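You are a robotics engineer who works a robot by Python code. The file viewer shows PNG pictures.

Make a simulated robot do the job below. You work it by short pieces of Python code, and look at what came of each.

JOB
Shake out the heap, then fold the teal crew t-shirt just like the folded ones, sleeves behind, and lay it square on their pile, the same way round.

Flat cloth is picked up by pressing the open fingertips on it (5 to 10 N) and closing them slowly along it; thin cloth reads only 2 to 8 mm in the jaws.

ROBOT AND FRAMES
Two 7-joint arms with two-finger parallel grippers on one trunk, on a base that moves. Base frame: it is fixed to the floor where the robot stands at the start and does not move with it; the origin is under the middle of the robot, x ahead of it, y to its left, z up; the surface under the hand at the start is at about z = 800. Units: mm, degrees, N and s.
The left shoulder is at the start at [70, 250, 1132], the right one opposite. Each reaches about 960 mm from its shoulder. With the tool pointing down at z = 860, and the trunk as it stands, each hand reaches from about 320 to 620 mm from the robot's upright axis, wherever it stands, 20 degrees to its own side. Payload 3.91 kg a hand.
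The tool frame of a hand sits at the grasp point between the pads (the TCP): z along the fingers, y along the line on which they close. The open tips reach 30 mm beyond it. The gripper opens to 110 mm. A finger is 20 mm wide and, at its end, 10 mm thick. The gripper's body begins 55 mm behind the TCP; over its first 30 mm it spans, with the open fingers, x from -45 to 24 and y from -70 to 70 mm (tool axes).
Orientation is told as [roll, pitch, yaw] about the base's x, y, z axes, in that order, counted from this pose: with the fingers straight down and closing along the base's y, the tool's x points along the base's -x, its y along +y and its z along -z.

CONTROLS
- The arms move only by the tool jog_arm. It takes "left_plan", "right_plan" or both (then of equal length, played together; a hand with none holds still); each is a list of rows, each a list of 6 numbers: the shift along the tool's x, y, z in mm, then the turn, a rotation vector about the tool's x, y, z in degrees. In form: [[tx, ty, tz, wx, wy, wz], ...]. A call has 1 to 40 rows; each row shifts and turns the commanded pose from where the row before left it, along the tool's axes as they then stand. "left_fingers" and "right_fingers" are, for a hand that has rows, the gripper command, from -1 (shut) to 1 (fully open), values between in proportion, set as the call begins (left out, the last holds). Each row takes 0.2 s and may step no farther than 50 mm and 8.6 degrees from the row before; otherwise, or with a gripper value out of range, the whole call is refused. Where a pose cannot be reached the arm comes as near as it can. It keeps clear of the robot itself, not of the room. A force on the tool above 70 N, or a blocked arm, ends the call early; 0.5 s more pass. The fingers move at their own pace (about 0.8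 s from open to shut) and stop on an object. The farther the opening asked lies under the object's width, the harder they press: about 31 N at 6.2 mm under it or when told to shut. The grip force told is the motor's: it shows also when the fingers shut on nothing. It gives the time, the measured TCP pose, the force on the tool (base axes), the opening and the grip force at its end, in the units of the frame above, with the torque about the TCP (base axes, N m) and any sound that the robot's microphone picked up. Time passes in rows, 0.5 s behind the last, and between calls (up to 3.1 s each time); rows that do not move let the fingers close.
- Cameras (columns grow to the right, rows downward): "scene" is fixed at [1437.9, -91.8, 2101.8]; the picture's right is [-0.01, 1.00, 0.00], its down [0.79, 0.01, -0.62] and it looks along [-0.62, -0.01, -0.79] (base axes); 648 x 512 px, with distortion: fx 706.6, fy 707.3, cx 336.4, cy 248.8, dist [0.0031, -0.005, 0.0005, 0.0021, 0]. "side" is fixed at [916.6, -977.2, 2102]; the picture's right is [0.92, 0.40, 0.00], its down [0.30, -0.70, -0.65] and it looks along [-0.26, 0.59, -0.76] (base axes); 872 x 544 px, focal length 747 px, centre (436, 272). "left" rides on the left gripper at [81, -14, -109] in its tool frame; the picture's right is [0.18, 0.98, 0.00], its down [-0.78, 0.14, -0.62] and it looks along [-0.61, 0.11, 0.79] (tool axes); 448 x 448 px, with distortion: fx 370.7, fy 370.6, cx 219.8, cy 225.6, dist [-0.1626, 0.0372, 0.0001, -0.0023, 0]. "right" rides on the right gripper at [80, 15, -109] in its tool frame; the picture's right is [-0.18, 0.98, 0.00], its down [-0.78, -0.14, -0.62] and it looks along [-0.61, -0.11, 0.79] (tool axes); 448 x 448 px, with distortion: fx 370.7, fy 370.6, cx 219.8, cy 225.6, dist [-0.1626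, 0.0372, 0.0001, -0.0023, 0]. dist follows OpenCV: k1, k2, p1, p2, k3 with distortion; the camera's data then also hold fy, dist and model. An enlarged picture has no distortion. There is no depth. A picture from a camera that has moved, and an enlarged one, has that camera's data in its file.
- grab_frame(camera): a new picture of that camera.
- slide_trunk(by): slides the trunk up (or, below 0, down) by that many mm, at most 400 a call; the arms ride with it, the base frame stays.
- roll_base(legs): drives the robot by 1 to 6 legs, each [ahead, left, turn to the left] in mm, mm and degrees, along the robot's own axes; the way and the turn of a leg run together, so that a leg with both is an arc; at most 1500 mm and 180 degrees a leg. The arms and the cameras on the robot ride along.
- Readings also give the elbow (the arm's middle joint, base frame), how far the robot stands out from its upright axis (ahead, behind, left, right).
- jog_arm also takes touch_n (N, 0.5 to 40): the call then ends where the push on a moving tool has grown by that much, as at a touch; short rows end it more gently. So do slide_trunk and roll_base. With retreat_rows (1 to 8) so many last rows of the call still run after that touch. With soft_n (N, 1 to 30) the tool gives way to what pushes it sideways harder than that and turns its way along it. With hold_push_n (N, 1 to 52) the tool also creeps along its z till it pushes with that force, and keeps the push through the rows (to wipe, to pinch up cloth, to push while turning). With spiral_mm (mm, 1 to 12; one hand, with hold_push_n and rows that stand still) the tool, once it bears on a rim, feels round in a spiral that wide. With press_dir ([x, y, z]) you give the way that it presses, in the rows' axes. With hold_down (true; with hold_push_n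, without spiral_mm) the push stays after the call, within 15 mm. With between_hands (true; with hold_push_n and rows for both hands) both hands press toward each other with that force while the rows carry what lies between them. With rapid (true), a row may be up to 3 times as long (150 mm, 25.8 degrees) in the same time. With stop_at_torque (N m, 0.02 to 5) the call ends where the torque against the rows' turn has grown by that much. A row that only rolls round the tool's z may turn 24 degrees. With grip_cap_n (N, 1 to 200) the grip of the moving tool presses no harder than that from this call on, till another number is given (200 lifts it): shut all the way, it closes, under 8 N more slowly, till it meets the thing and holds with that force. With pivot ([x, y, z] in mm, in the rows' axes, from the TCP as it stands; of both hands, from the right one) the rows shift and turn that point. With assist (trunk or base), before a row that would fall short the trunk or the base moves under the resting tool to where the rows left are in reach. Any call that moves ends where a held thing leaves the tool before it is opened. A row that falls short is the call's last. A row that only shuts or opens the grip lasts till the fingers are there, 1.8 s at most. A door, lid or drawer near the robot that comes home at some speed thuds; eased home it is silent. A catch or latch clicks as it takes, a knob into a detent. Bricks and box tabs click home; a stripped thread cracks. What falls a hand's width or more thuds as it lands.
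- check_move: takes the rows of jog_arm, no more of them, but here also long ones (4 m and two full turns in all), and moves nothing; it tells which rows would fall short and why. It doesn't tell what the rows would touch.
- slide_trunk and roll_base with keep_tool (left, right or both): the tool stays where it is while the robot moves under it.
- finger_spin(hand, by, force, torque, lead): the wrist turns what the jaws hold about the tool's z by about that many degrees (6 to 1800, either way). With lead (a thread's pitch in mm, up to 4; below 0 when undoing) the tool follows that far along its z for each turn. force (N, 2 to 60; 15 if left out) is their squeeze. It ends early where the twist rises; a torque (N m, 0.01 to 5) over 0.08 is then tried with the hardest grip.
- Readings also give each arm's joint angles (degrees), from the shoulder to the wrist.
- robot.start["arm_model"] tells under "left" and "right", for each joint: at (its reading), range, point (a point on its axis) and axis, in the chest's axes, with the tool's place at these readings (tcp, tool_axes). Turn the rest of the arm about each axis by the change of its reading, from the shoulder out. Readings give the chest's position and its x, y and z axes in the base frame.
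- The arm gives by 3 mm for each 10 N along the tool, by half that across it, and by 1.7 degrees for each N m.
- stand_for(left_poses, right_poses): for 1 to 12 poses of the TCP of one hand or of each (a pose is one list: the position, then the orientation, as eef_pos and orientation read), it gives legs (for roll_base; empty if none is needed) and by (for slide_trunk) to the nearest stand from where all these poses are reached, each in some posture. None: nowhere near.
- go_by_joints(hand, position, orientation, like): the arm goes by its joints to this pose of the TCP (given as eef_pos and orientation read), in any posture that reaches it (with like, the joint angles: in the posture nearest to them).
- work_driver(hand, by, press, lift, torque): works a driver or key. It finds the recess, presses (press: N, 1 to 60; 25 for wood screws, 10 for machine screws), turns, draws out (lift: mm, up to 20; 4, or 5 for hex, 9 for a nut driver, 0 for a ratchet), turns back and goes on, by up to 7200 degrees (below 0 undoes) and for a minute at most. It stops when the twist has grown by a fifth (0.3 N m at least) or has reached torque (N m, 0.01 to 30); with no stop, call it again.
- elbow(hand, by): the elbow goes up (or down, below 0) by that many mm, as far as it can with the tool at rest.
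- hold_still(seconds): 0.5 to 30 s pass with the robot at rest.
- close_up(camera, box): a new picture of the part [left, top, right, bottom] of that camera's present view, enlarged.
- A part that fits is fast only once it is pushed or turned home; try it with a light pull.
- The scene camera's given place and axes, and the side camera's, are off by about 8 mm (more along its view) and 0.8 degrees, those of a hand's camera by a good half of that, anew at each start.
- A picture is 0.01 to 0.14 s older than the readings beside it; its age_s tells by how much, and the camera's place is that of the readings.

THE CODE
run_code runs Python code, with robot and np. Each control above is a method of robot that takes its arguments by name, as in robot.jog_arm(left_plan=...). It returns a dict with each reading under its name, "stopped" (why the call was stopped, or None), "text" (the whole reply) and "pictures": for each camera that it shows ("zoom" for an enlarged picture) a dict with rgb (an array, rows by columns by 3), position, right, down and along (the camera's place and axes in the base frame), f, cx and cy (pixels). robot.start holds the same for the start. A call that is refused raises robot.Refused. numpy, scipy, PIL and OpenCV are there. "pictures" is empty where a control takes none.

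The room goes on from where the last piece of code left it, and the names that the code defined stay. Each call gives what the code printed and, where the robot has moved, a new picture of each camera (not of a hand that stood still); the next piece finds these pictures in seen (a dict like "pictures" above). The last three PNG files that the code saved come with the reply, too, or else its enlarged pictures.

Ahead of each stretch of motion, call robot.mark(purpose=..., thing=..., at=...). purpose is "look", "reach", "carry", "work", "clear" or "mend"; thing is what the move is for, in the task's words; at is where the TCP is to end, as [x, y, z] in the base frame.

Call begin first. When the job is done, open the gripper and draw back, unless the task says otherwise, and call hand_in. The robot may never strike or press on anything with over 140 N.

Request:
begin()

```text
The code runs in /workdir/runs/start0.
clock: 0.0
left_eef_pos: [418.5, 51.9, 1043.9]
left_orientation: [0.1, 0.3, -0.1]
left_contact_force: [0.0, 0.0, 0.0]
left_moment: [0.0, 0.0, 0.0]
left_opening: 109.9
left_grip_force: 0.1
left_joint angles: [80.3, 22.6, -62.4, 121.7, 95.0, -114.9, 98.0]
left_elbow: [442.1, 387.0, 1078.3]
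right_eef_pos: [425.5, -260.5, 1048.4]
right_orientation: [0.0, 0.1, 0.2]
right_contact_force: [0.0, 0.0, 0.0]
right_moment: [0.0, 0.0, 0.0]
right_opening: 109.9
right_grip_force: 0.0
right_joint angles: [74.1, 55.6, -51.3, 129.1, -80.6, 115.4, -107.6]
right_elbow: [302.9, -571.0, 1078.9]
trunk travel left (down, up): [-567.0, 373.0]
robot x, y, heading: [1.4, -1.1, 0.1]
stands out: [510.0, 290.0, 470.0, 650.0]
chest position: [4.0, -1.0, 1132.1]
chest axes: [[1.0, 0.0, -0.0036], [0.0, 1.0, 0.0009], [0.0036, -0.0009, 1.0]]
at 0 s; pictures: scene, right, left, side
```

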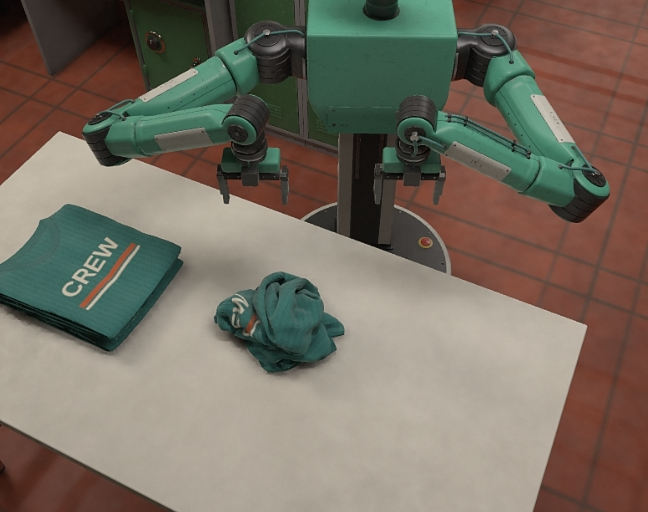

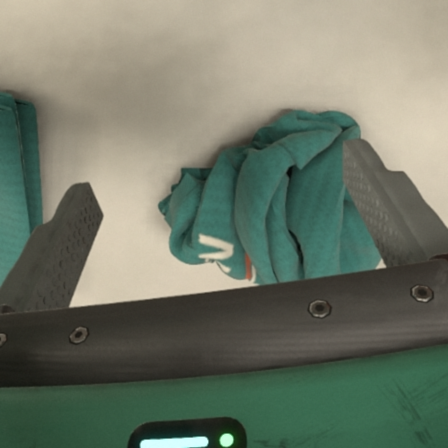

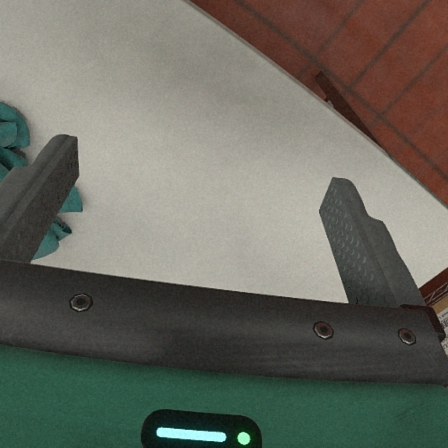

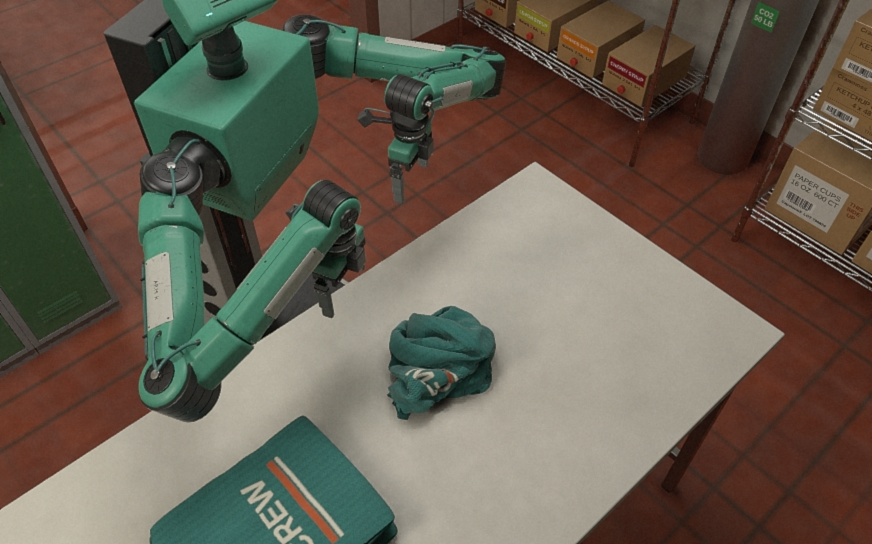

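```python
import numpy as np, cv2, json
from PIL import Image
from scipy.spatial.transform import Rotation as Rot
print(robot.start.keys())
for k,v in robot.start['pictures'].items():
    print(k,{a:(b if a!='rgb' else b.shape) for a,b in v.items()})
print(json.dumps(robot.start['arm_model'],default=str)[:4000])
r=robot.close_up(camera='scene',box=[0,180,220,380])
z=r['pictures']['zoom']; print({a:(b if a!='rgb' else b.shape) for a,b in z.items()})
r=robot.close_up(camera='side',box=[130,380,430,544])
r=robot.close_up(camera='scene',box=[190,240,370,400])
```

```text
dict_keys(['stopped', 'text', 'clock', 'left_eef_pos', 'left_orientation', 'left_contact_force', 'left_moment', 'left_opening', 'left_grip_force', 'left_joint angles', 'left_elbow', 'right_eef_pos', 'right_orientation', 'right_contact_force', 'right_moment', 'right_opening', 'right_grip_force', 'right_joint angles', 'right_elbow', 'trunk travel left (down, up)', 'robot x, y, heading', 'stands out', 'chest position', 'chest axes', 'pictures', 'arm_model'])
scene {'position': array([1437.9,  -91.8, 2101.8]), 'right': array([-0.0112,  0.9999,  0.    ]), 'down': array([ 0.7884,  0.0088, -0.6151]), 'along': array([-0.6151, -0.0069, -0.7885]), 'f': 706.6, 'cx': 336.4, 'cy': 248.8, 'fy': 707.3, 'dist': array([ 0.0031, -0.005 ,  0.0005,  0.0021,  0.    ]), 'model': 'radial', 'age_s': 0.031, 'rgb': (512, 648, 3)}
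right {'position': array([ 344.6, -246.1, 1157.4]), 'right': array([ 0.1749,  0.9846, -0.0015]), 'down': array([ 0.7764, -0.137 ,  0.6151]), 'along': array([ 0.6054, -0.1087, -0.7884]), 'f': 370.7, 'cx': 219.8, 'cy': 225.6, 'fy': 370.6, 'dist': array([-1.626e-01,  3.720e-02,  1.000e-04, -2.300e-03,  0.000e+00]), 'model': 'radial', 'age_s': 0.018, 'rgb': (448, 448, 3)}
left {'position': array([ 340.4,   37.6, 1153.5]), 'right': array([-1.761e-01,  9.843e-01,  9.000e-04]), 'down': array([0.778 , 0.1387, 0.6127]), 'along': array([ 0.603 ,  0.1086, -0.7903]), 'f': 370.7, 'cx': 219.8, 'cy': 225.6, 'fy': 370.6, 'dist': array([-1.626e-01,  3.720e-02,  1.000e-04, -2.300e-03,  0.000e+00]), 'model': 'radial', 'age_s': 0.033, 'rgb': (448, 448, 3)}
side {'position': array([ 916.6, -977.2, 2102. ]), 'right': array([0.9169, 0.3992, 0.    ]), 'down': array([ 0.3045, -0.6993, -0.6467]), 'along': array([-0.2581,  0.593 , -0.7627]), 'f': 747.3, 'cx': 436.0, 'cy': 272.0, 'age_s': 0.015, 'rgb': (544, 872, 3)}
{"left": {"at": [80.34, 22.57, -62.42, 121.75, 95.04, -114.9, 98.02], "range": [[-66.0, 170.0], [-23.0, 147.0], [-147.0, 147.0], [2.0, 144.0], [-164.0, 164.0], [-115.0, 115.0], [-172.0, 172.0]], "point": [[65.9, 175.4, 0.4], [65.9, 251.0, 0.4], [175.2, 297.0, -17.9], [438.5, 388.1, -52.4], [443.0, 279.8, -0.9], [410.5, 53.9, 105.2], [410.6, 53.9, 50.2]], "axis": [[0.0, -1.0, 0.0009], [0.1642, 0.0009, 0.9864], [-0.9109, -0.3837, 0.1519], [0.0298, -0.4283, -0.9031], [0.1292, 0.8976, -0.4214], [-0.99, 0.1414, -0.0024], [-0.0023, 0.0007, 1.0]], "slides": [false, false, false, false, false, false, false], "tcp": [410.9, 53.8, -84.8], "tool_axes": [[-1.0, 0.0018, -0.0023], [0.0018, 1.0, -0.0007], [0.0023, -0.0007, -1.0]]}, "right": {"at": [74.14, 55.59, -51.25, 129.14, -80.62, 115.4, -107.63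], "range": [[-66.0, 170.0], [-23.0, 147.0], [-147.0, 147.0], [2.0, 144.0], [-164.0, 164.0], [-115.0, 115.0], [-172.0, 172.0]], "point": [[65.9, -173.4, 0.7], [65.9, -249.0, 0.8], [131.2, -348.0, -17.4], [299.3, -570.3, -51.3], [349.5, -475.3, 2.4], [416.9, -258.2, 110.2], [417.2, -258.3, 55.2]], "axis": [[0.0, -1.0, 0.0009], [-0.2698, -0.0008, -0.9629], [0.5441, -0.8252, -0.1517], [-0.2868, -0.3529, 0.8906], [0.2681, 0.863, 0.4282], [-0.9542, 0.2993, -0.0058], [0.0053, -0.0024, -1.0]], "slides": [false, false, false, false, false, false, false], "tcp": [417.9, -258.7, -79.8], "tool_axes": [[-1.0, -0.0038, -0.0053], [-0.0038, 1.0, -0.0025], [0.0053, -0.0024, -1.0]]}}
{'position': array([1437.9,  -91.8, 2101.8]), 'right': array([-0.0112,  0.9999,  0.    ]), 'down': array([ 0.7884,  0.0088, -0.6151]), 'along': array([-0.6151, -0.0069, -0.7885]), 'f': 1812.5, 'cx': 866.0, 'cy': 176.8, 'age_s': 0.031, 'rgb': (513, 648, 3)}
at 0 s; pictures: 002_zoom.png, 003_zoom.png, 004_zoom.png
```

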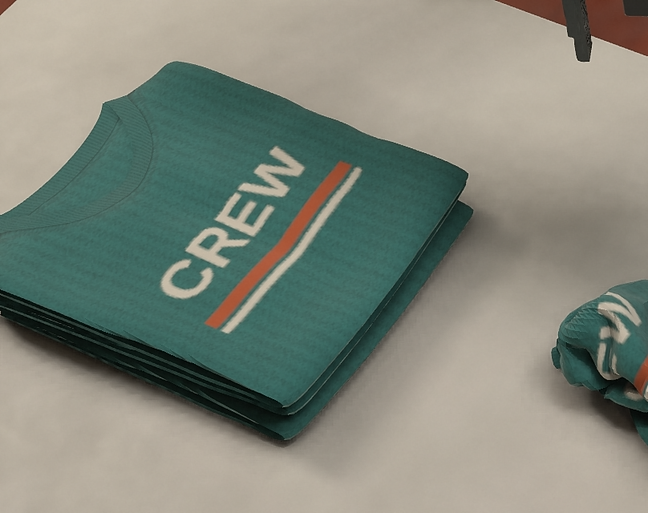

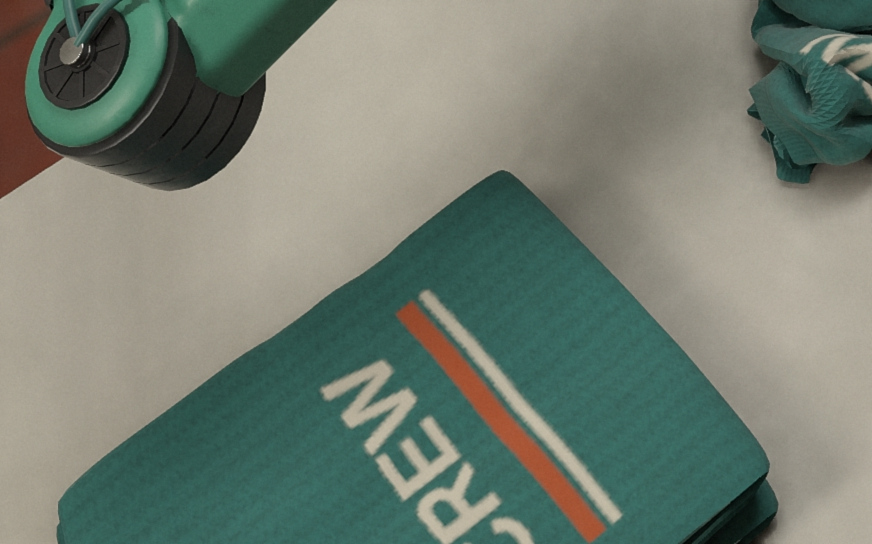

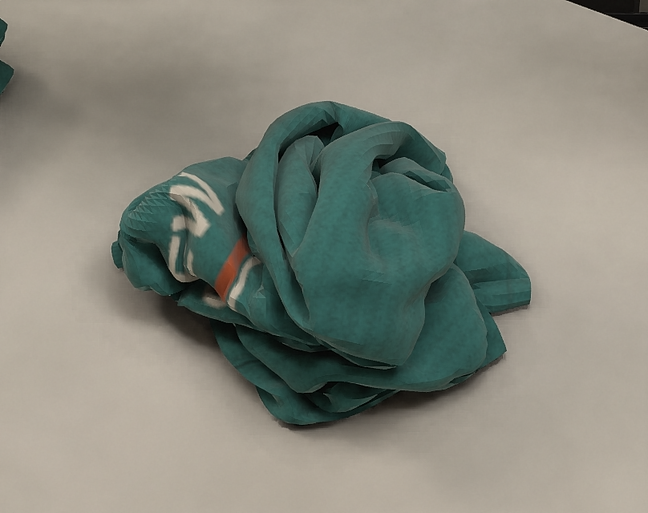

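```python
def cam_K(c):
    return np.array([[c['f'],0,c['cx']],[0,c.get('fy',c['f']),c['cy']],[0,0,1.]])
def cam_R(c):
    return np.array([c['right'],c['down'],c['along']],float)
def ray(c,u,v):
    d=c.get('dist',None)
    if d is not None:
        p=cv2.undistortPoints(np.array([[[u,v]]],float),cam_K(c),np.array(d,float))[0,0]
    else:
        p=np.array([(u-c['cx'])/c['f'],(v-c['cy'])/c.get('fy',c['f'])])
    r=cam_R(c).T@np.array([p[0],p[1],1.]); return r/np.linalg.norm(r)
def onz(c,u,v,z=800):
    r=ray(c,u,v);o=np.array(c['position'],float);return o+r*(z-o[2])/r[2]
def proj(c,P):
    P=np.atleast_2d(np.array(P,float)); q=(P-np.array(c['position']))@cam_R(c).T
    x=q[:,0]/q[:,2];y=q[:,1]/q[:,2]
    d=c.get('dist',None)
    if d is not None:
        k1,k2,p1,p2,k3=d; r2=x*x+y*y; s=1+k1*r2+k2*r2**2+k3*r2**3
        x,y=x*s+2*p1*x*y+p2*(r2+2*x*x), y*s+p1*(r2+2*y*y)+2*p2*x*y
    return np.stack([c['f']*x+c['cx'],c.get('fy',c['f'])*y+c['cy']],1)
def tri(*obs):
    A=np.zeros((3,3));b=np.zeros(3);L=[]
    for c,u,v in obs:
        r=ray(c,u,v);o=np.array(c['position'],float);M=np.eye(3)-np.outer(r,r);A+=M;b+=M@o;L.append((M,o))
    p=np.linalg.solve(A,b)
    return p,[round(float(np.linalg.norm(M@(p-o))),1) for M,o in L]
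def ortho(c,x0,x1,y0,y1,z=800,s=1.0,grid=100):
    # picture: up = +x, left = +y  (as robot sees it)
    xs=np.arange(x1,x0,-1/s);ys=np.arange(y1,y0,-1/s)
    X,Y=np.meshgrid(xs,ys,indexing='ij')
    uv=proj(c,np.stack([X.ravel(),Y.ravel(),np.full(X.size,z)],1)).reshape(X.shape+(2,)).astype(np.float32)
    im=cv2.remap(np.ascontiguousarray(c['rgb']),uv[...,0],uv[...,1],cv2.INTER_CUBIC)
    if grid:
        ov=im.copy()
        for x in range(int(np.ceil(x0/grid))*grid,int(x1),grid):
            r=int(round((x1-x)*s));cv2.line(ov,(0,r),(im.shape[1],r),(255,255,0),1)
        for y in range(int(np.ceil(y0/grid))*grid,int(y1),grid):
            r=int(round((y1-y)*s));cv2.line(ov,(r,0),(r,im.shape[0]),(255,255,0),1)
        im=cv2.addWeighted(im,.75,ov,.25,0)
        for x in range(int(np.ceil(x0/grid))*grid,int(x1),grid):
            cv2.putText(im,str(x),(2,int((x1-x)*s)-2),0,.4,(255,255,0),1)
        for y in range(int(np.ceil(y0/grid))*grid,int(y1),grid):
            cv2.putText(im,str(y),(int((y1-y)*s)+2,12),0,.4,(255,255,0),1)
    return im
def save(im,n): Image.fromarray(im).save(n)
np.set_printoptions(precision=1,suppress=True)
S0=robot.start['pictures']
sc,sd=S0['scene'],S0['side']
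print('corner near-left',tri((sc,587,326),(sd,534,162)))
print(onz(sc,587,326),onz(sd,534,162),onz(sd,784,334),onz(sc,59,131))
print('pile corner',tri((sc,182,247),(sd,303,416)))
print('pile corner2',tri((sc,112,341),(sd,395,517)))
save(ortho(sc,-100,1300,-1100,700,s=0.55),'o1.png');save(ortho(sd,-100,1300,-1100,700,s=0.55),'o2.png')
```

```text
corner near-left (array([586. , 459.9, 791. ]), [31.9, 31.9])
[626.5 437.3 800. ] [560.3 482.4 800. ] [1226.2  172.5  800. ] [  29.  -854.6  800. ]
pile corner (array([ 428.5, -445.1,  847.1]), [25.3, 25.3])
pile corner2 (array([ 673.1, -551.7,  845. ]), [28.0, 28.0])
at 0 s; pictures: o1.png, o2.png
```

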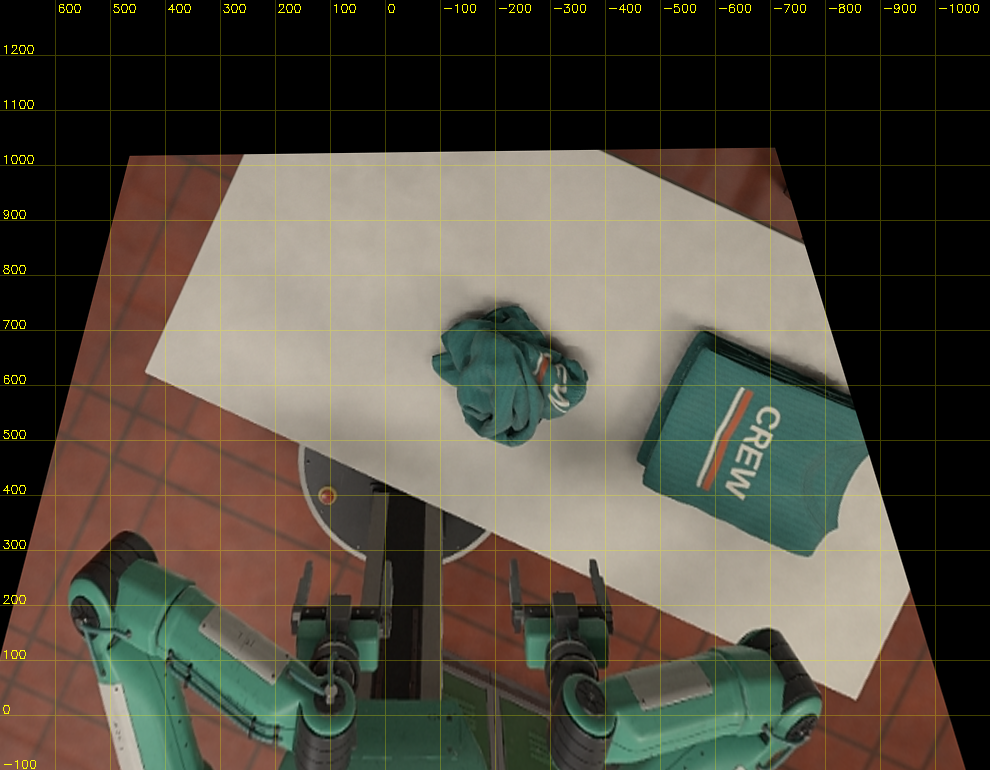

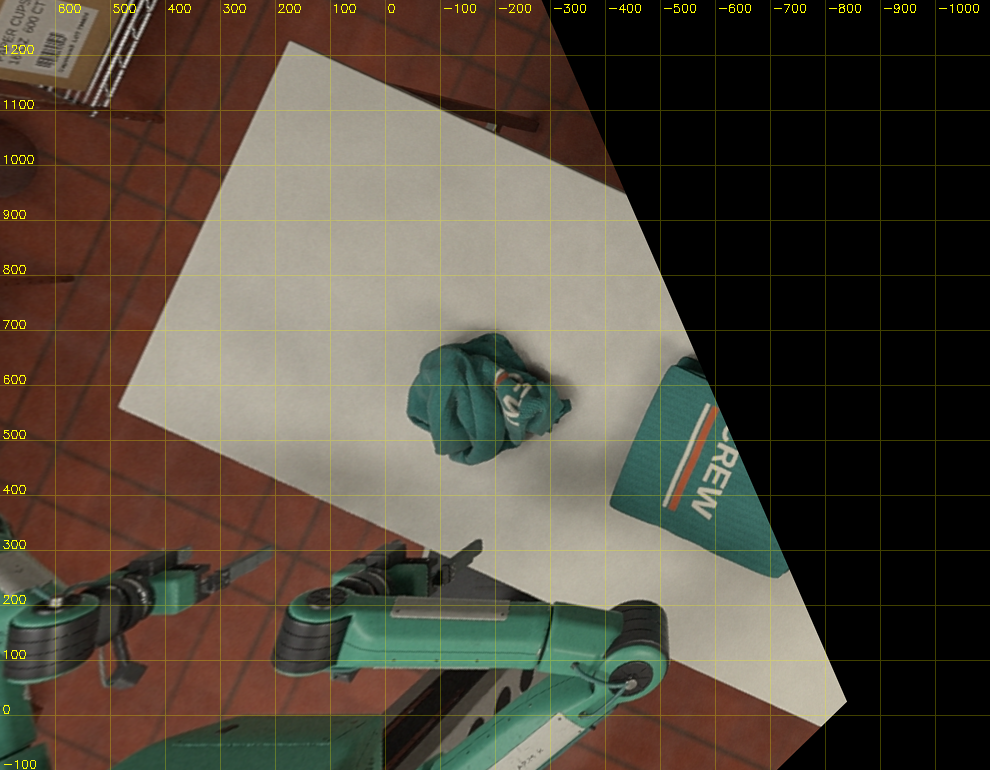

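```python
def Rtool(o):
    R0=np.diag([-1.,1.,-1.])
    return Rot.from_euler('xyz',o,degrees=True).as_matrix()@R0
def tips(st,h,op=None):
    p=np.array(st[h+'_eef_pos']);R=Rtool(st[h+'_orientation']);op=st[h+'_opening'] if op is None else op
    return [p+R@np.array([0,s*(op/2+5),30]) for s in (-1,1)]
def mark_pts(c,P,col=(255,0,0)):
    im=c['rgb'].copy()
    for u,v in proj(c,P): cv2.circle(im,(int(round(u)),int(round(v))),3,col,1)
    return im
T=tips(robot.start,'left')+tips(robot.start,'right')
print(T)
Z1=robot.close_up(camera='scene',box=[200,130,300,220])['pictures']['zoom']
Z2=robot.close_up(camera='scene',box=[360,130,460,220])['pictures']['zoom']
Z3=robot.close_up(camera='side',box=[260,120,500,330])['pictures']['zoom']
save(mark_pts(Z1,T),'a.png');save(mark_pts(Z2,T),'b.png');save(mark_pts(Z3,T),'c.png')
for Z in (Z1,Z2,Z3): print(proj(Z,T))
```

```text
[array([ 418.2,   -8. , 1013.8]), array([ 418.4,  111.9, 1014. ]), array([ 425.7, -320.4, 1018.4]), array([ 425.2, -200.6, 1018.4])]
[[1075.5  313.6]
 [1401.3  316.3]
 [ 225.   312.9]
 [ 551.6  314.7]]
[[ 163.   313.5]
 [ 489.2  316.2]
 [-688.3  312.7]
 [-361.4  314.6]]
[[492.7 235. ]
 [554.6 140.8]
 [310.1 526.5]
 [388.7 404.8]]
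at 0 s; pictures: a.png, b.png, c.png
```

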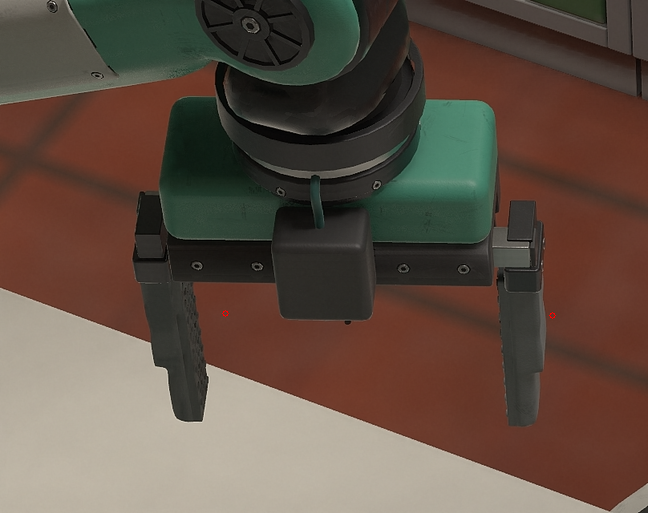

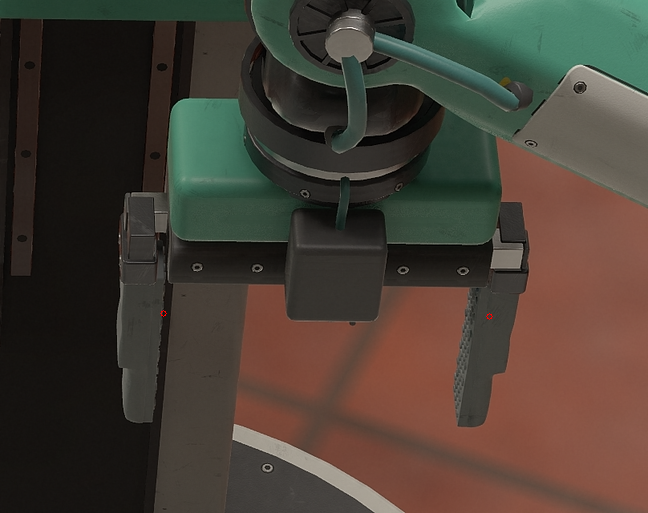

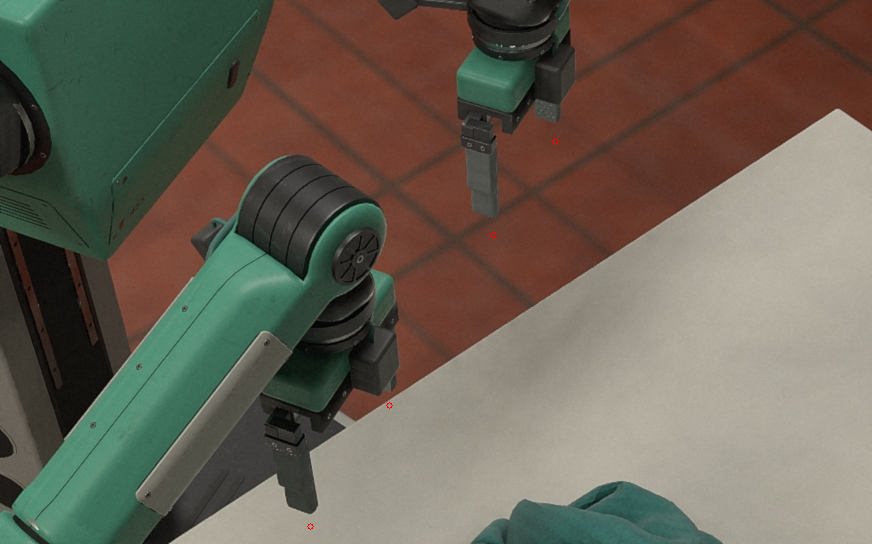

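```python
ZA=robot.close_up(camera='scene',box=[50,215,190,325])['pictures']['zoom']
ZB=robot.close_up(camera='side',box=[230,400,460,544])['pictures']['zoom']
ZC=robot.close_up(camera='scene',box=[0,270,130,372])['pictures']['zoom']
```

```text
at 0 s; pictures: 008_zoom.png, 009_zoom.png, 010_zoom.png
```

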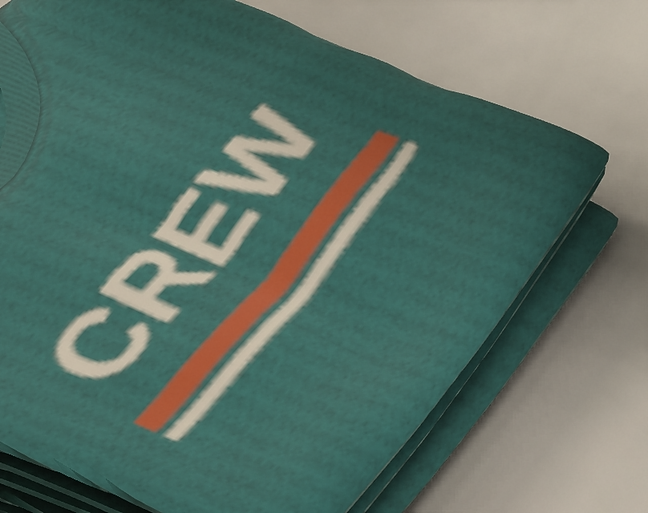

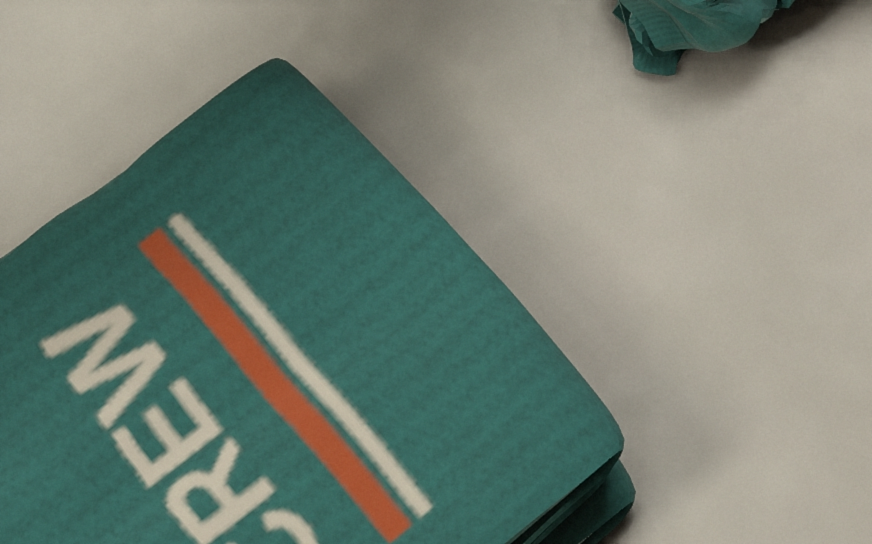

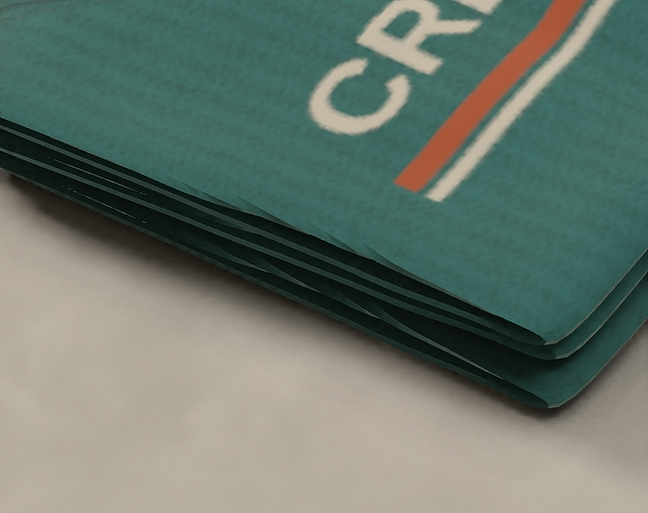

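```python
from scipy.optimize import least_squares
def corr(c,p):
    c=dict(c);R=Rot.from_rotvec(np.radians(p[:3])).as_matrix()
    for k in ('right','down','along'): c[k]=R@np.array(c[k])
    c['position']=np.array(c['position'])+p[3:6]
    return c
def tp(st,h,v): return np.array(st[h+'_eef_pos'])+Rtool(st[h+'_orientation'])@np.array(v,float)
st=robot.start
known=[('scene',Z1,(190,421),tp(st,'right',[-8,-60,30])),('scene',Z1,(521,426),tp(st,'right',[-8,60,30])),
('scene',Z2,(139,422),tp(st,'left',[-8,-60,30])),('scene',Z2,(471,427),tp(st,'left',[-8,60,30])),
('side',Z3,(485,216),tp(st,'left',[0,-64,30])),('side',Z3,(302,511),tp(st,'right',[0,-64,30])),('side',Z3,(548,121),tp(st,'left',[0,55,30]))]
pairs=[((ZA,(380,130)),(ZB,(138,243))),((ZA,(400,137)),(ZB,(161,227))),((ZA,(135,423)),(ZB,(392,543))),((ZA,(157,433)),(ZB,(412,524))),((ZA,(172,439)),(ZB,(425,513))),((ZA,(258,108)),(ZB,(43,350))),((ZA,(411,143)),(ZB,(174,216)))]
# table edge points, sub-pixel
def edge_pts(c,p0,p1,n=25,w=5):
    g=c['rgb'].astype(np.float32)[...,2]
    p0=np.array(p0,float);p1=np.array(p1,float);d=(p1-p0)/np.linalg.norm(p1-p0);nn=np.array([-d[1],d[0]]);out=[]
    ts=np.arange(-w,w+.01,.25)
    for a in np.linspace(0,1,n):
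        q=p0+a*(p1-p0);pp=(q[None]+ts[:,None]*nn).astype(np.float32)
        v=cv2.remap(g,pp[None,:,0],pp[None,:,1],cv2.INTER_LINEAR)[0];gr=np.abs(np.gradient(v));i=gr.argmax();sl=slice(max(i-5,0),i+6)
        out.append(q+nn*(gr[sl]*ts[sl]).sum()/gr[sl].sum())
    return np.array(out)
E={'near':[('scene',edge_pts(sc,(470,283),(580,323),8)),('scene',edge_pts(sc,(140,161),(210,186),6)),('side',edge_pts(sd,(360,274),(528,166),8)),('side',edge_pts(sd,(10,504),(130,425),8))],
'left':[('scene',edge_pts(sc,(585,335),(536,505),8)),('side',edge_pts(sd,(542,167),(776,328),8))],
'far':[('scene',edge_pts(sc,(8,425),(165,506),8)),('side',edge_pts(sd,(778,340),(586,536),8))],
'right':[('scene',edge_pts(sc,(52,137),(6,179),5))]}
def res(x):
    P={'scene':x[:6],'side':x[6:12]};th,dn,df,dl,dr,zt=x[12:18];r=[]
    for k in P: r+=list(P[k][:3]/.8)+list(P[k][3:]/8)
    for k,Z,uv,W in known:
        c=corr(Z,P[k]);d=ray(c,*uv);e=(W-c['position']);r+=list((e-d*(e@d))/3)
    for (a,ua),(b,ub) in pairs:
        a=corr(a,P['scene']);b=corr(b,P['side']);ra=ray(a,*ua);rb=ray(b,*ub);n=np.cross(ra,rb);n/=np.linalg.norm(n)
        r.append((a['position']-b['position'])@n/1.5)
    ex=np.array([np.cos(np.radians(th)),np.sin(np.radians(th)),0]);ey=np.array([-ex[1],ex[0],0])
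    for nm,ax,dd in (('near',ex,dn),('far',ex,df),('left',ey,dl),('right',ey,dr)):
        for k,pts in E[nm]:
            c=corr(S0[k],P[k])
            for u,v in pts: r.append((onz(c,u,v,zt)@ax-dd)/2)
    r.append((zt-800)/3)
    return np.array(r)
x0=np.zeros(18);x0[12:]=[-25,340,1070,650,-760,800]
sol=least_squares(res,x0,loss='soft_l1');np.set_printoptions(precision=2);print(sol.x,np.abs(sol.fun).max(),sol.cost)
CP={'scene':sol.x[:6],'side':sol.x[6:12]}
for (a,ua),(b,ub) in pairs: print(tri((corr(a,CP['scene']),*ua),(corr(b,CP['side']),*ub)))
print(sol.fun[12:33])
```

```text
[   0.55    1.25    0.04   -6.84   -0.37   -4.12   -0.47   -0.43   -0.12
   -1.25   -2.51   -0.46  -24.73  331.62 1058.95  657.11 -789.22  800.27] 1.5664362642013225 3.851553617599396
(array([ 407.26, -558.44,  853.92]), [0.1, 0.1])
(array([ 413.14, -547.34,  855.33]), [0.5, 0.5])
(array([ 585.28, -635.99,  855.6 ]), [0.3, 0.3])
(array([ 589.45, -624.97,  854.49]), [0.1, 0.1])
(array([ 591.97, -617.9 ,  853.28]), [0.0, 0.0])
(array([ 395.16, -621.32,  854.57]), [0.3, 0.3])
(array([ 416.81, -540.73,  856.19]), [0.2, 0.2])
[-0.24  0.32  0.15 -0.28  0.16  0.24  0.31 -0.22 -0.31  0.27 -0.68 -0.38
  0.03  0.02  0.   -0.15  0.54  0.4  -0.24 -0.33 -0.22]
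at 0 s; pictures: none, as the robot has not moved
```

```python
TH=-24.73
RT=Rot.from_euler('z',TH,degrees=True).as_matrix()
def B(p): return np.asarray(p,float)@RT.T      # table -> base
def Tb(p): return np.asarray(p,float)@RT       # base -> table
def camT(c,name=None):
    c=corr(c,CP[name]) if name in CP else dict(c)
    for k in ('right','down','along','position'): c[k]=Tb(c[k])
    return c
def snap(name,box=None):
    if box is None:
        p=robot.grab_frame(camera=name)['pictures'];c=p[name] if name in p else list(p.values())[0]
    else: c=robot.close_up(camera=name,box=box)['pictures']['zoom']
    return camT(c,name)
def mosaic(name,x0,x1,y0,y1,z=803,s=1.0,grid=50,n=3):
    base=camT(S0[name],name);H,W=base['rgb'].shape[:2]
    uv=proj(base,[[x,y,z] for x in (x0,x1) for y in (y0,y1)])
    l,t=np.maximum(uv.min(0),0);r,b=np.minimum(uv.max(0),[W,H])
    out=None
    for i in range(n):
        for j in range(n):
            bx=[l+(r-l)*i/n-3,t+(b-t)*j/n-3,l+(r-l)*(i+1)/n+3,t+(b-t)*(j+1)/n+3]
            bx=[int(max(bx[0],0)),int(max(bx[1],0)),int(min(bx[2],W)),int(min(bx[3],H))]
            c=snap(name,bx);im=ortho(c,x0,x1,y0,y1,z,s,0)
            c2=dict(c);c2['rgb']=np.full_like(c['rgb'],255);m=ortho(c2,x0,x1,y0,y1,z,s,0)[...,0]==255
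            m=cv2.erode(m.astype(np.uint8),np.ones((3,3),np.uint8))>0
            if out is None: out=np.zeros_like(im)
            out[m]=im[m]
    return out
def addgrid(im,x0,x1,y0,y1,s,grid=50,a=.22):
    ov=im.copy()
    xs=range(int(np.ceil(x0/grid))*grid,int(x1),grid);ys=range(int(np.ceil(y0/grid))*grid,int(y1),grid)
    for x in xs: r=int(round((x1-x)*s));cv2.line(ov,(0,r),(im.shape[1],r),(255,255,0),1)
    for y in ys: r=int(round((y1-y)*s));cv2.line(ov,(r,0),(r,im.shape[0]),(255,255,0),1)
    im=cv2.addWeighted(im,1-a,ov,a,0)
    for x in xs: cv2.putText(im,str(x),(2,int((x1-x)*s)-2),0,.4,(255,255,0),1)
    for y in ys: cv2.putText(im,str(y),(int((y1-y)*s)+2,12),0,.4,(255,255,0),1)
    return im
def top(name,x0,x1,y0,y1,z=803,s=1.0,grid=50,n=3,fn=None,gain=1.3):
    im=mosaic(name,x0,x1,y0,y1,z,s,grid,n)
    im=np.clip(im.astype(float)*gain,0,255).astype(np.uint8)
    save(addgrid(im,x0,x1,y0,y1,s,grid) if grid else im,fn or name+'_top.png');return im
P_sc=top('scene',450,950,-700,-150,855,1.8,n=2)
P_sd=top('side',450,950,-700,-150,855,1.8,n=2)
top('scene',280,1100,-820,700,800,.7,100,n=2,fn='all.png');
```

```text
at 0 s; pictures: scene_top.png, side_top.png, all.png
```

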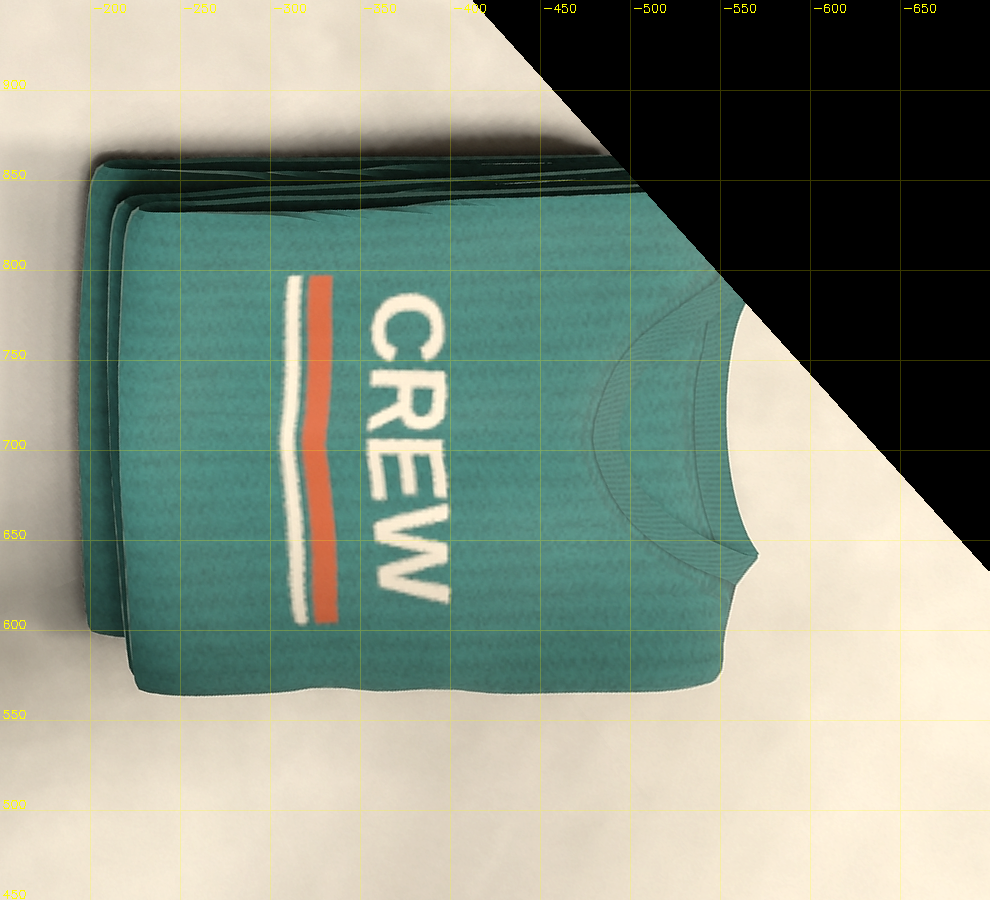

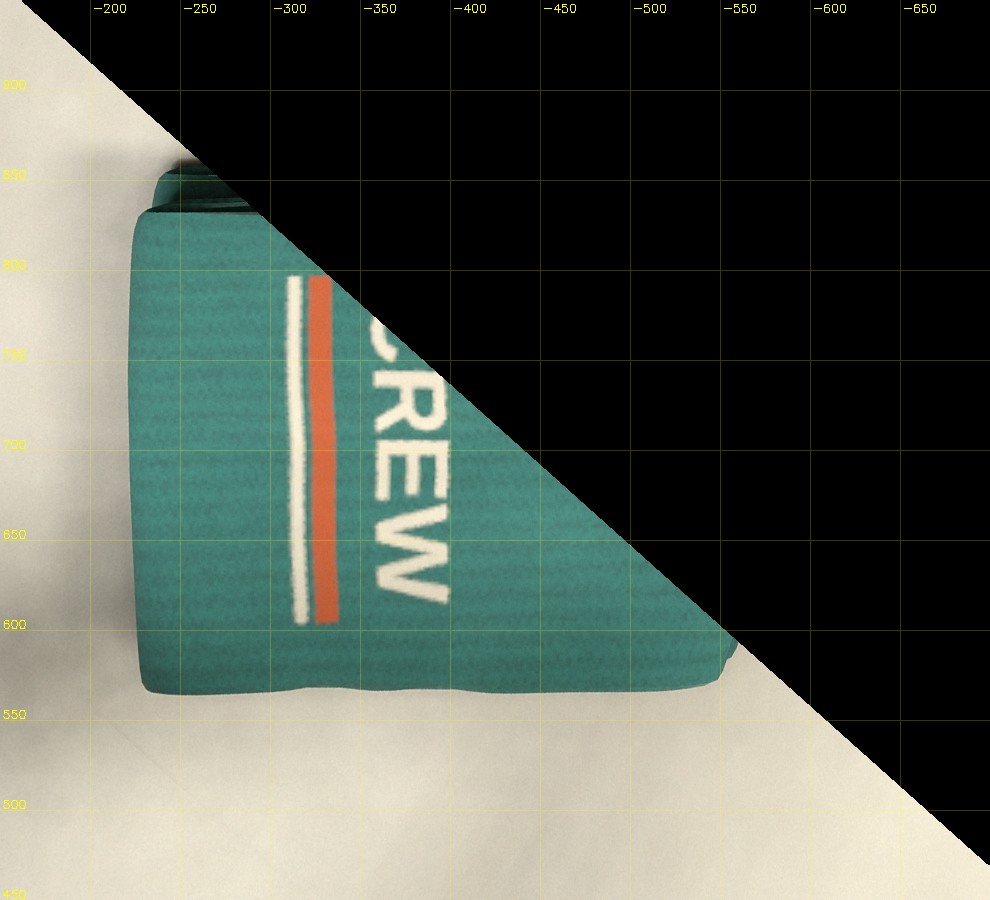

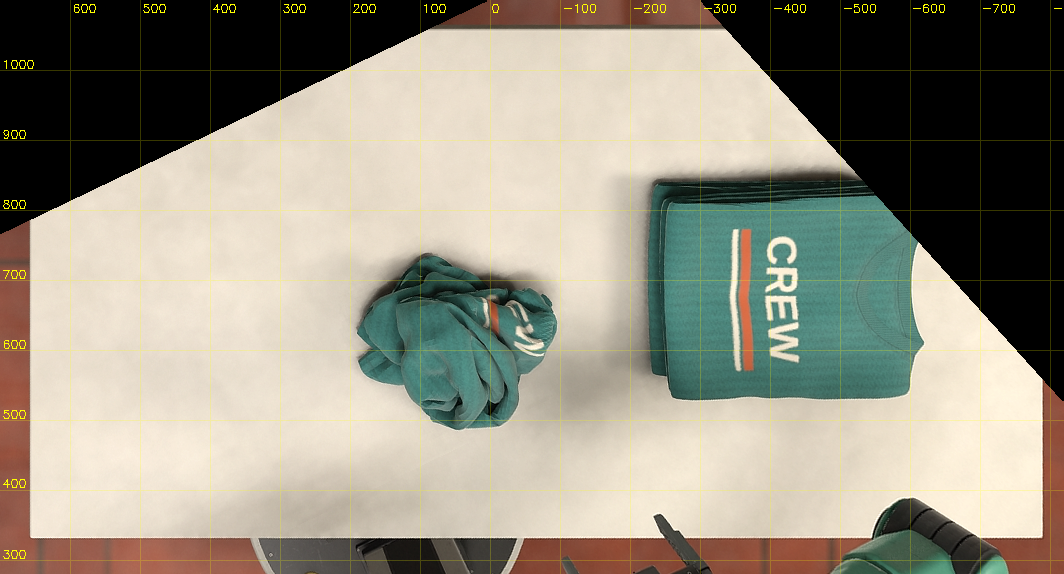

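```python
H1=snap('scene',[205,275,295,350]);H2=snap('side',[375,345,485,425]);H3=snap('right',[150,130,300,290])
def br(c,g=1.5): return np.clip(c['rgb'].astype(float)*g,0,255).astype(np.uint8)
save(br(H1),'a.png');save(br(H2),'b.png');save(br(H3,1.2),'c.png')
```

```text
at 0 s; pictures: a.png, b.png, c.png
```

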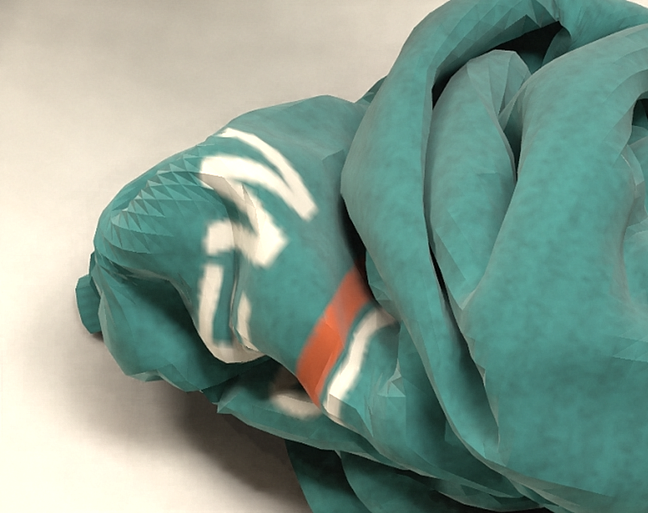

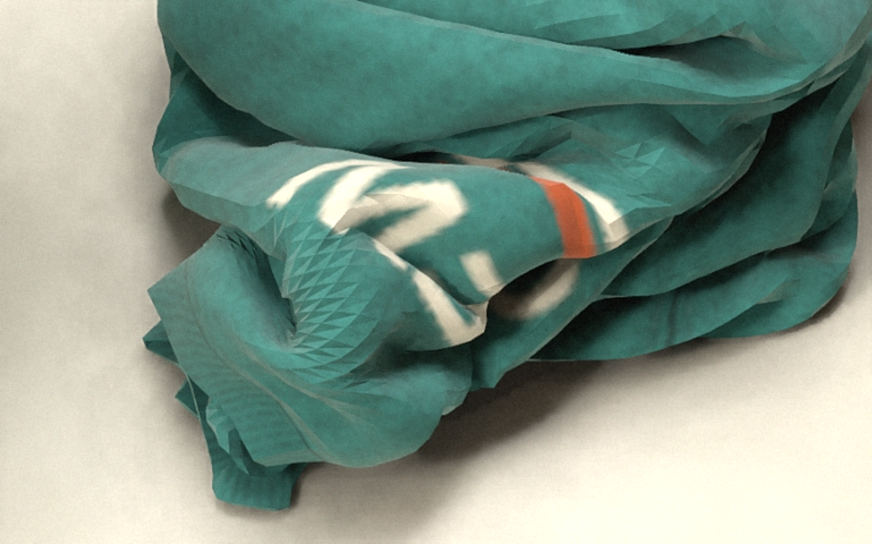

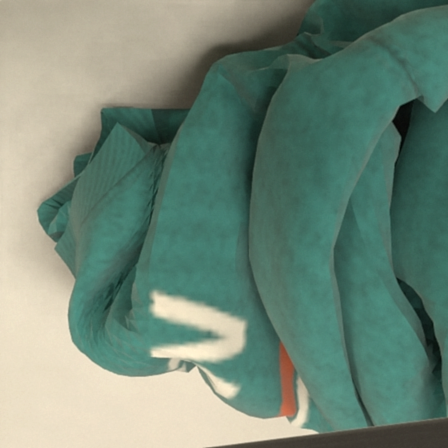

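```python
H4=snap('scene',[208,262,352,380]);H5=snap('side',[360,298,530,425]);H6=snap('scene',[70,300,150,360])
save(br(H4),'a.png');save(br(H5),'b.png');save(br(H6,2.2),'c.png')
```

```text
at 0 s; pictures: a.png, b.png, c.png
```

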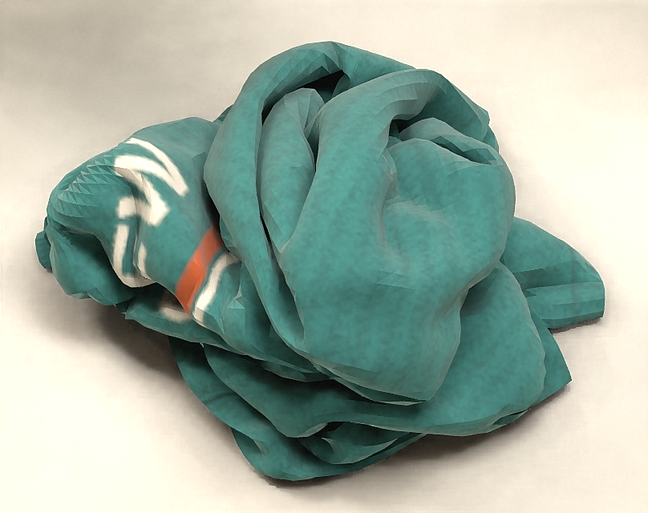

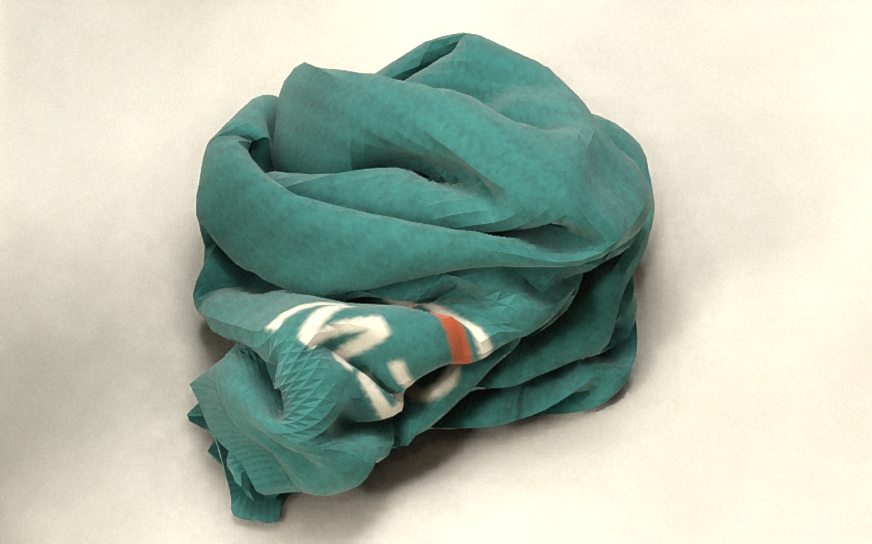

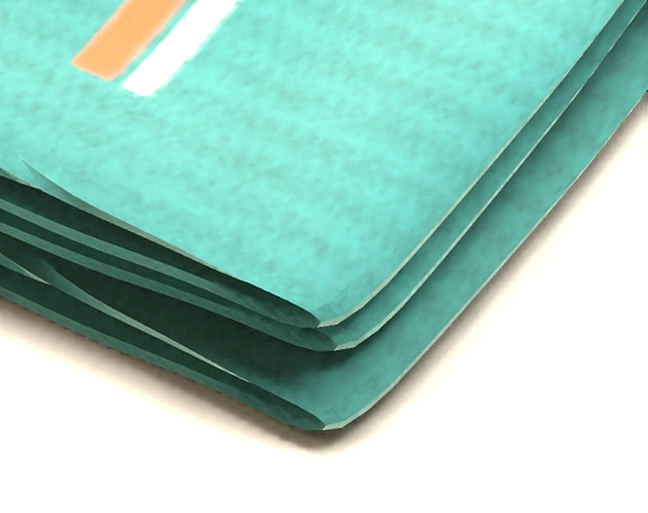

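```python
np.set_printoptions(precision=1,suppress=True)
print('rib corner',tri((H2,148,290),(H3,117,124)))
print('rib low',tri((H2,250,505),(H3,40,215),(H1,80,300)))
print('W tip',tri((H2,270,205),(H3,153,297),(H1,222,133)))
print('red',tri((H2,578,255),(H1,310,395)))
print('bump',tri((H2,335,300),(H1,150,205)))
print('lobe',tri((H2,380,460),(H1,130,370)))
print('top',tri((H5,465,36),(H4,485,150)))
AM=robot.start['arm_model']
def fk(h,q,full=False):
    m=AM[h];R=np.eye(3);t=np.zeros(3);pts=[];axs=[]
    for i in range(7):
        a=np.array(m['axis'][i]);a=a/np.linalg.norm(a);p=np.array(m['point'][i])
        pts.append(R@p+t);axs.append(R@a)
        Ri=Rot.from_rotvec(a*np.radians(q[i]-m['at'][i])).as_matrix()
        t=R@(p-Ri@p)+t;R=R@Ri
    P=R@np.array(m['tcp'])+t;Rt=R@np.array(m['tool_axes']).T
    return (P,Rt,np.array(pts),np.array(axs)) if full else (P,Rt)
def ik(h,P,Rt,q0,it=60):
    q=np.array(q0,float);rg=np.array(AM[h]['range']);lo=rg[:,0]+1;hi=rg[:,1]-1;q=np.clip(q,lo,hi)
    for k in range(it):
        p,R,pts,axs=fk(h,q,True)
        e=np.r_[P-p,200*Rot.from_matrix(Rt@R.T).as_rotvec()]
        if np.linalg.norm(e)<.5: break
        J=np.r_[np.cross(axs,p-pts).T,200*axs.T];w=np.ones(7)
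        for _ in range(3):
            Jw=J*w;dq=np.degrees(Jw.T@np.linalg.solve(Jw@Jw.T+400*np.eye(6),e))
            bad=((q<=lo)&(dq<0))|((q>=hi)&(dq>0))
            if not bad.any(): break
            w[bad]=0
        q=np.clip(q+dq*min(1,15/max(np.abs(dq).max(),1e-9)),lo,hi)
    return q,np.linalg.norm(e)
def RD(yaw=0,tilt=0,tdir=0):
    # fingers down, closing line turned by yaw from Y; then fingers lean by tilt toward heading tdir
    R=Rot.from_euler('z',yaw,degrees=True).as_matrix()@np.diag([-1.,1.,-1.])
    ax=np.array([np.sin(np.radians(tdir)),-np.cos(np.radians(tdir)),0])
    return Rot.from_rotvec(ax*np.radians(tilt)).as_matrix()@R
print(RD(0,30,0)[:,2])
for dz in (-300,-450):
  print('tcp below chest',dz)
  for x in range(850,149,-100):
    row=''
    for y in range(800,-401,-100):
        q,e=ik('left',np.array([x,y,dz]),RD(0),AM['left']['at']);row+=' %4s'%('ok' if e<2 else '.')
    print(x,row)
```

```text
rib corner (array([611. , -64.1, 823. ]), [0.3, 0.3])
rib low (array([674.3, -82.7, 803.4]), [2.7, 3.5, 1.3])
W tip (array([641.5, -40.3, 880.6]), [0.7, 0.8, 1.1])
red (array([699.8,  23. , 856.2]), [0.0, 0.0])
bump (array([674.2, -46.1, 878.3]), [1.0, 1.0])
lobe (array([695.3, -47.9, 816.6]), [0.5, 0.5])
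top (array([587.6, 125.7, 901.8]), [2.6, 2.6])
[ 0.5  0.  -0.9]
tcp below chest -300
850     .    .    .    .    .    .    .    .    .    .    .    .    .
750     .    .    .   ok   ok   ok   ok   ok   ok    .    .    .    .
650     .   ok   ok   ok   ok   ok   ok   ok   ok   ok   ok    .    .
550    ok   ok   ok   ok   ok   ok   ok   ok   ok   ok   ok    .    .
450    ok   ok   ok   ok   ok   ok   ok   ok   ok   ok   ok    .    .
350    ok   ok   ok   ok   ok   ok   ok   ok   ok   ok   ok    .    .
250    ok   ok   ok   ok    .    .    .    .   ok   ok   ok    .    .
150    ok   ok   ok   ok    .    .    .    .   ok   ok   ok    .    .
tcp below chest -450
850     .    .    .    .    .    .    .    .    .    .    .    .    .
750     .    .    .   ok   ok   ok   ok   ok    .    .    .    .    .
650     .    .   ok   ok   ok   ok   ok   ok   ok   ok    .    .    .
550     .   ok   ok   ok   ok   ok   ok   ok   ok   ok   ok    .    .
450    ok   ok   ok   ok   ok   ok   ok   ok   ok   ok   ok    .    .
350    ok   ok   ok   ok   ok   ok   ok   ok   ok   ok   ok    .    .
250    ok   ok   ok   ok   ok   ok   ok   ok   ok   ok   ok    .    .
150    ok   ok   ok   ok   ok    .    .   ok   ok   ok   ok    .    .
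at 0 s; pictures: none, as the robot has not moved
```

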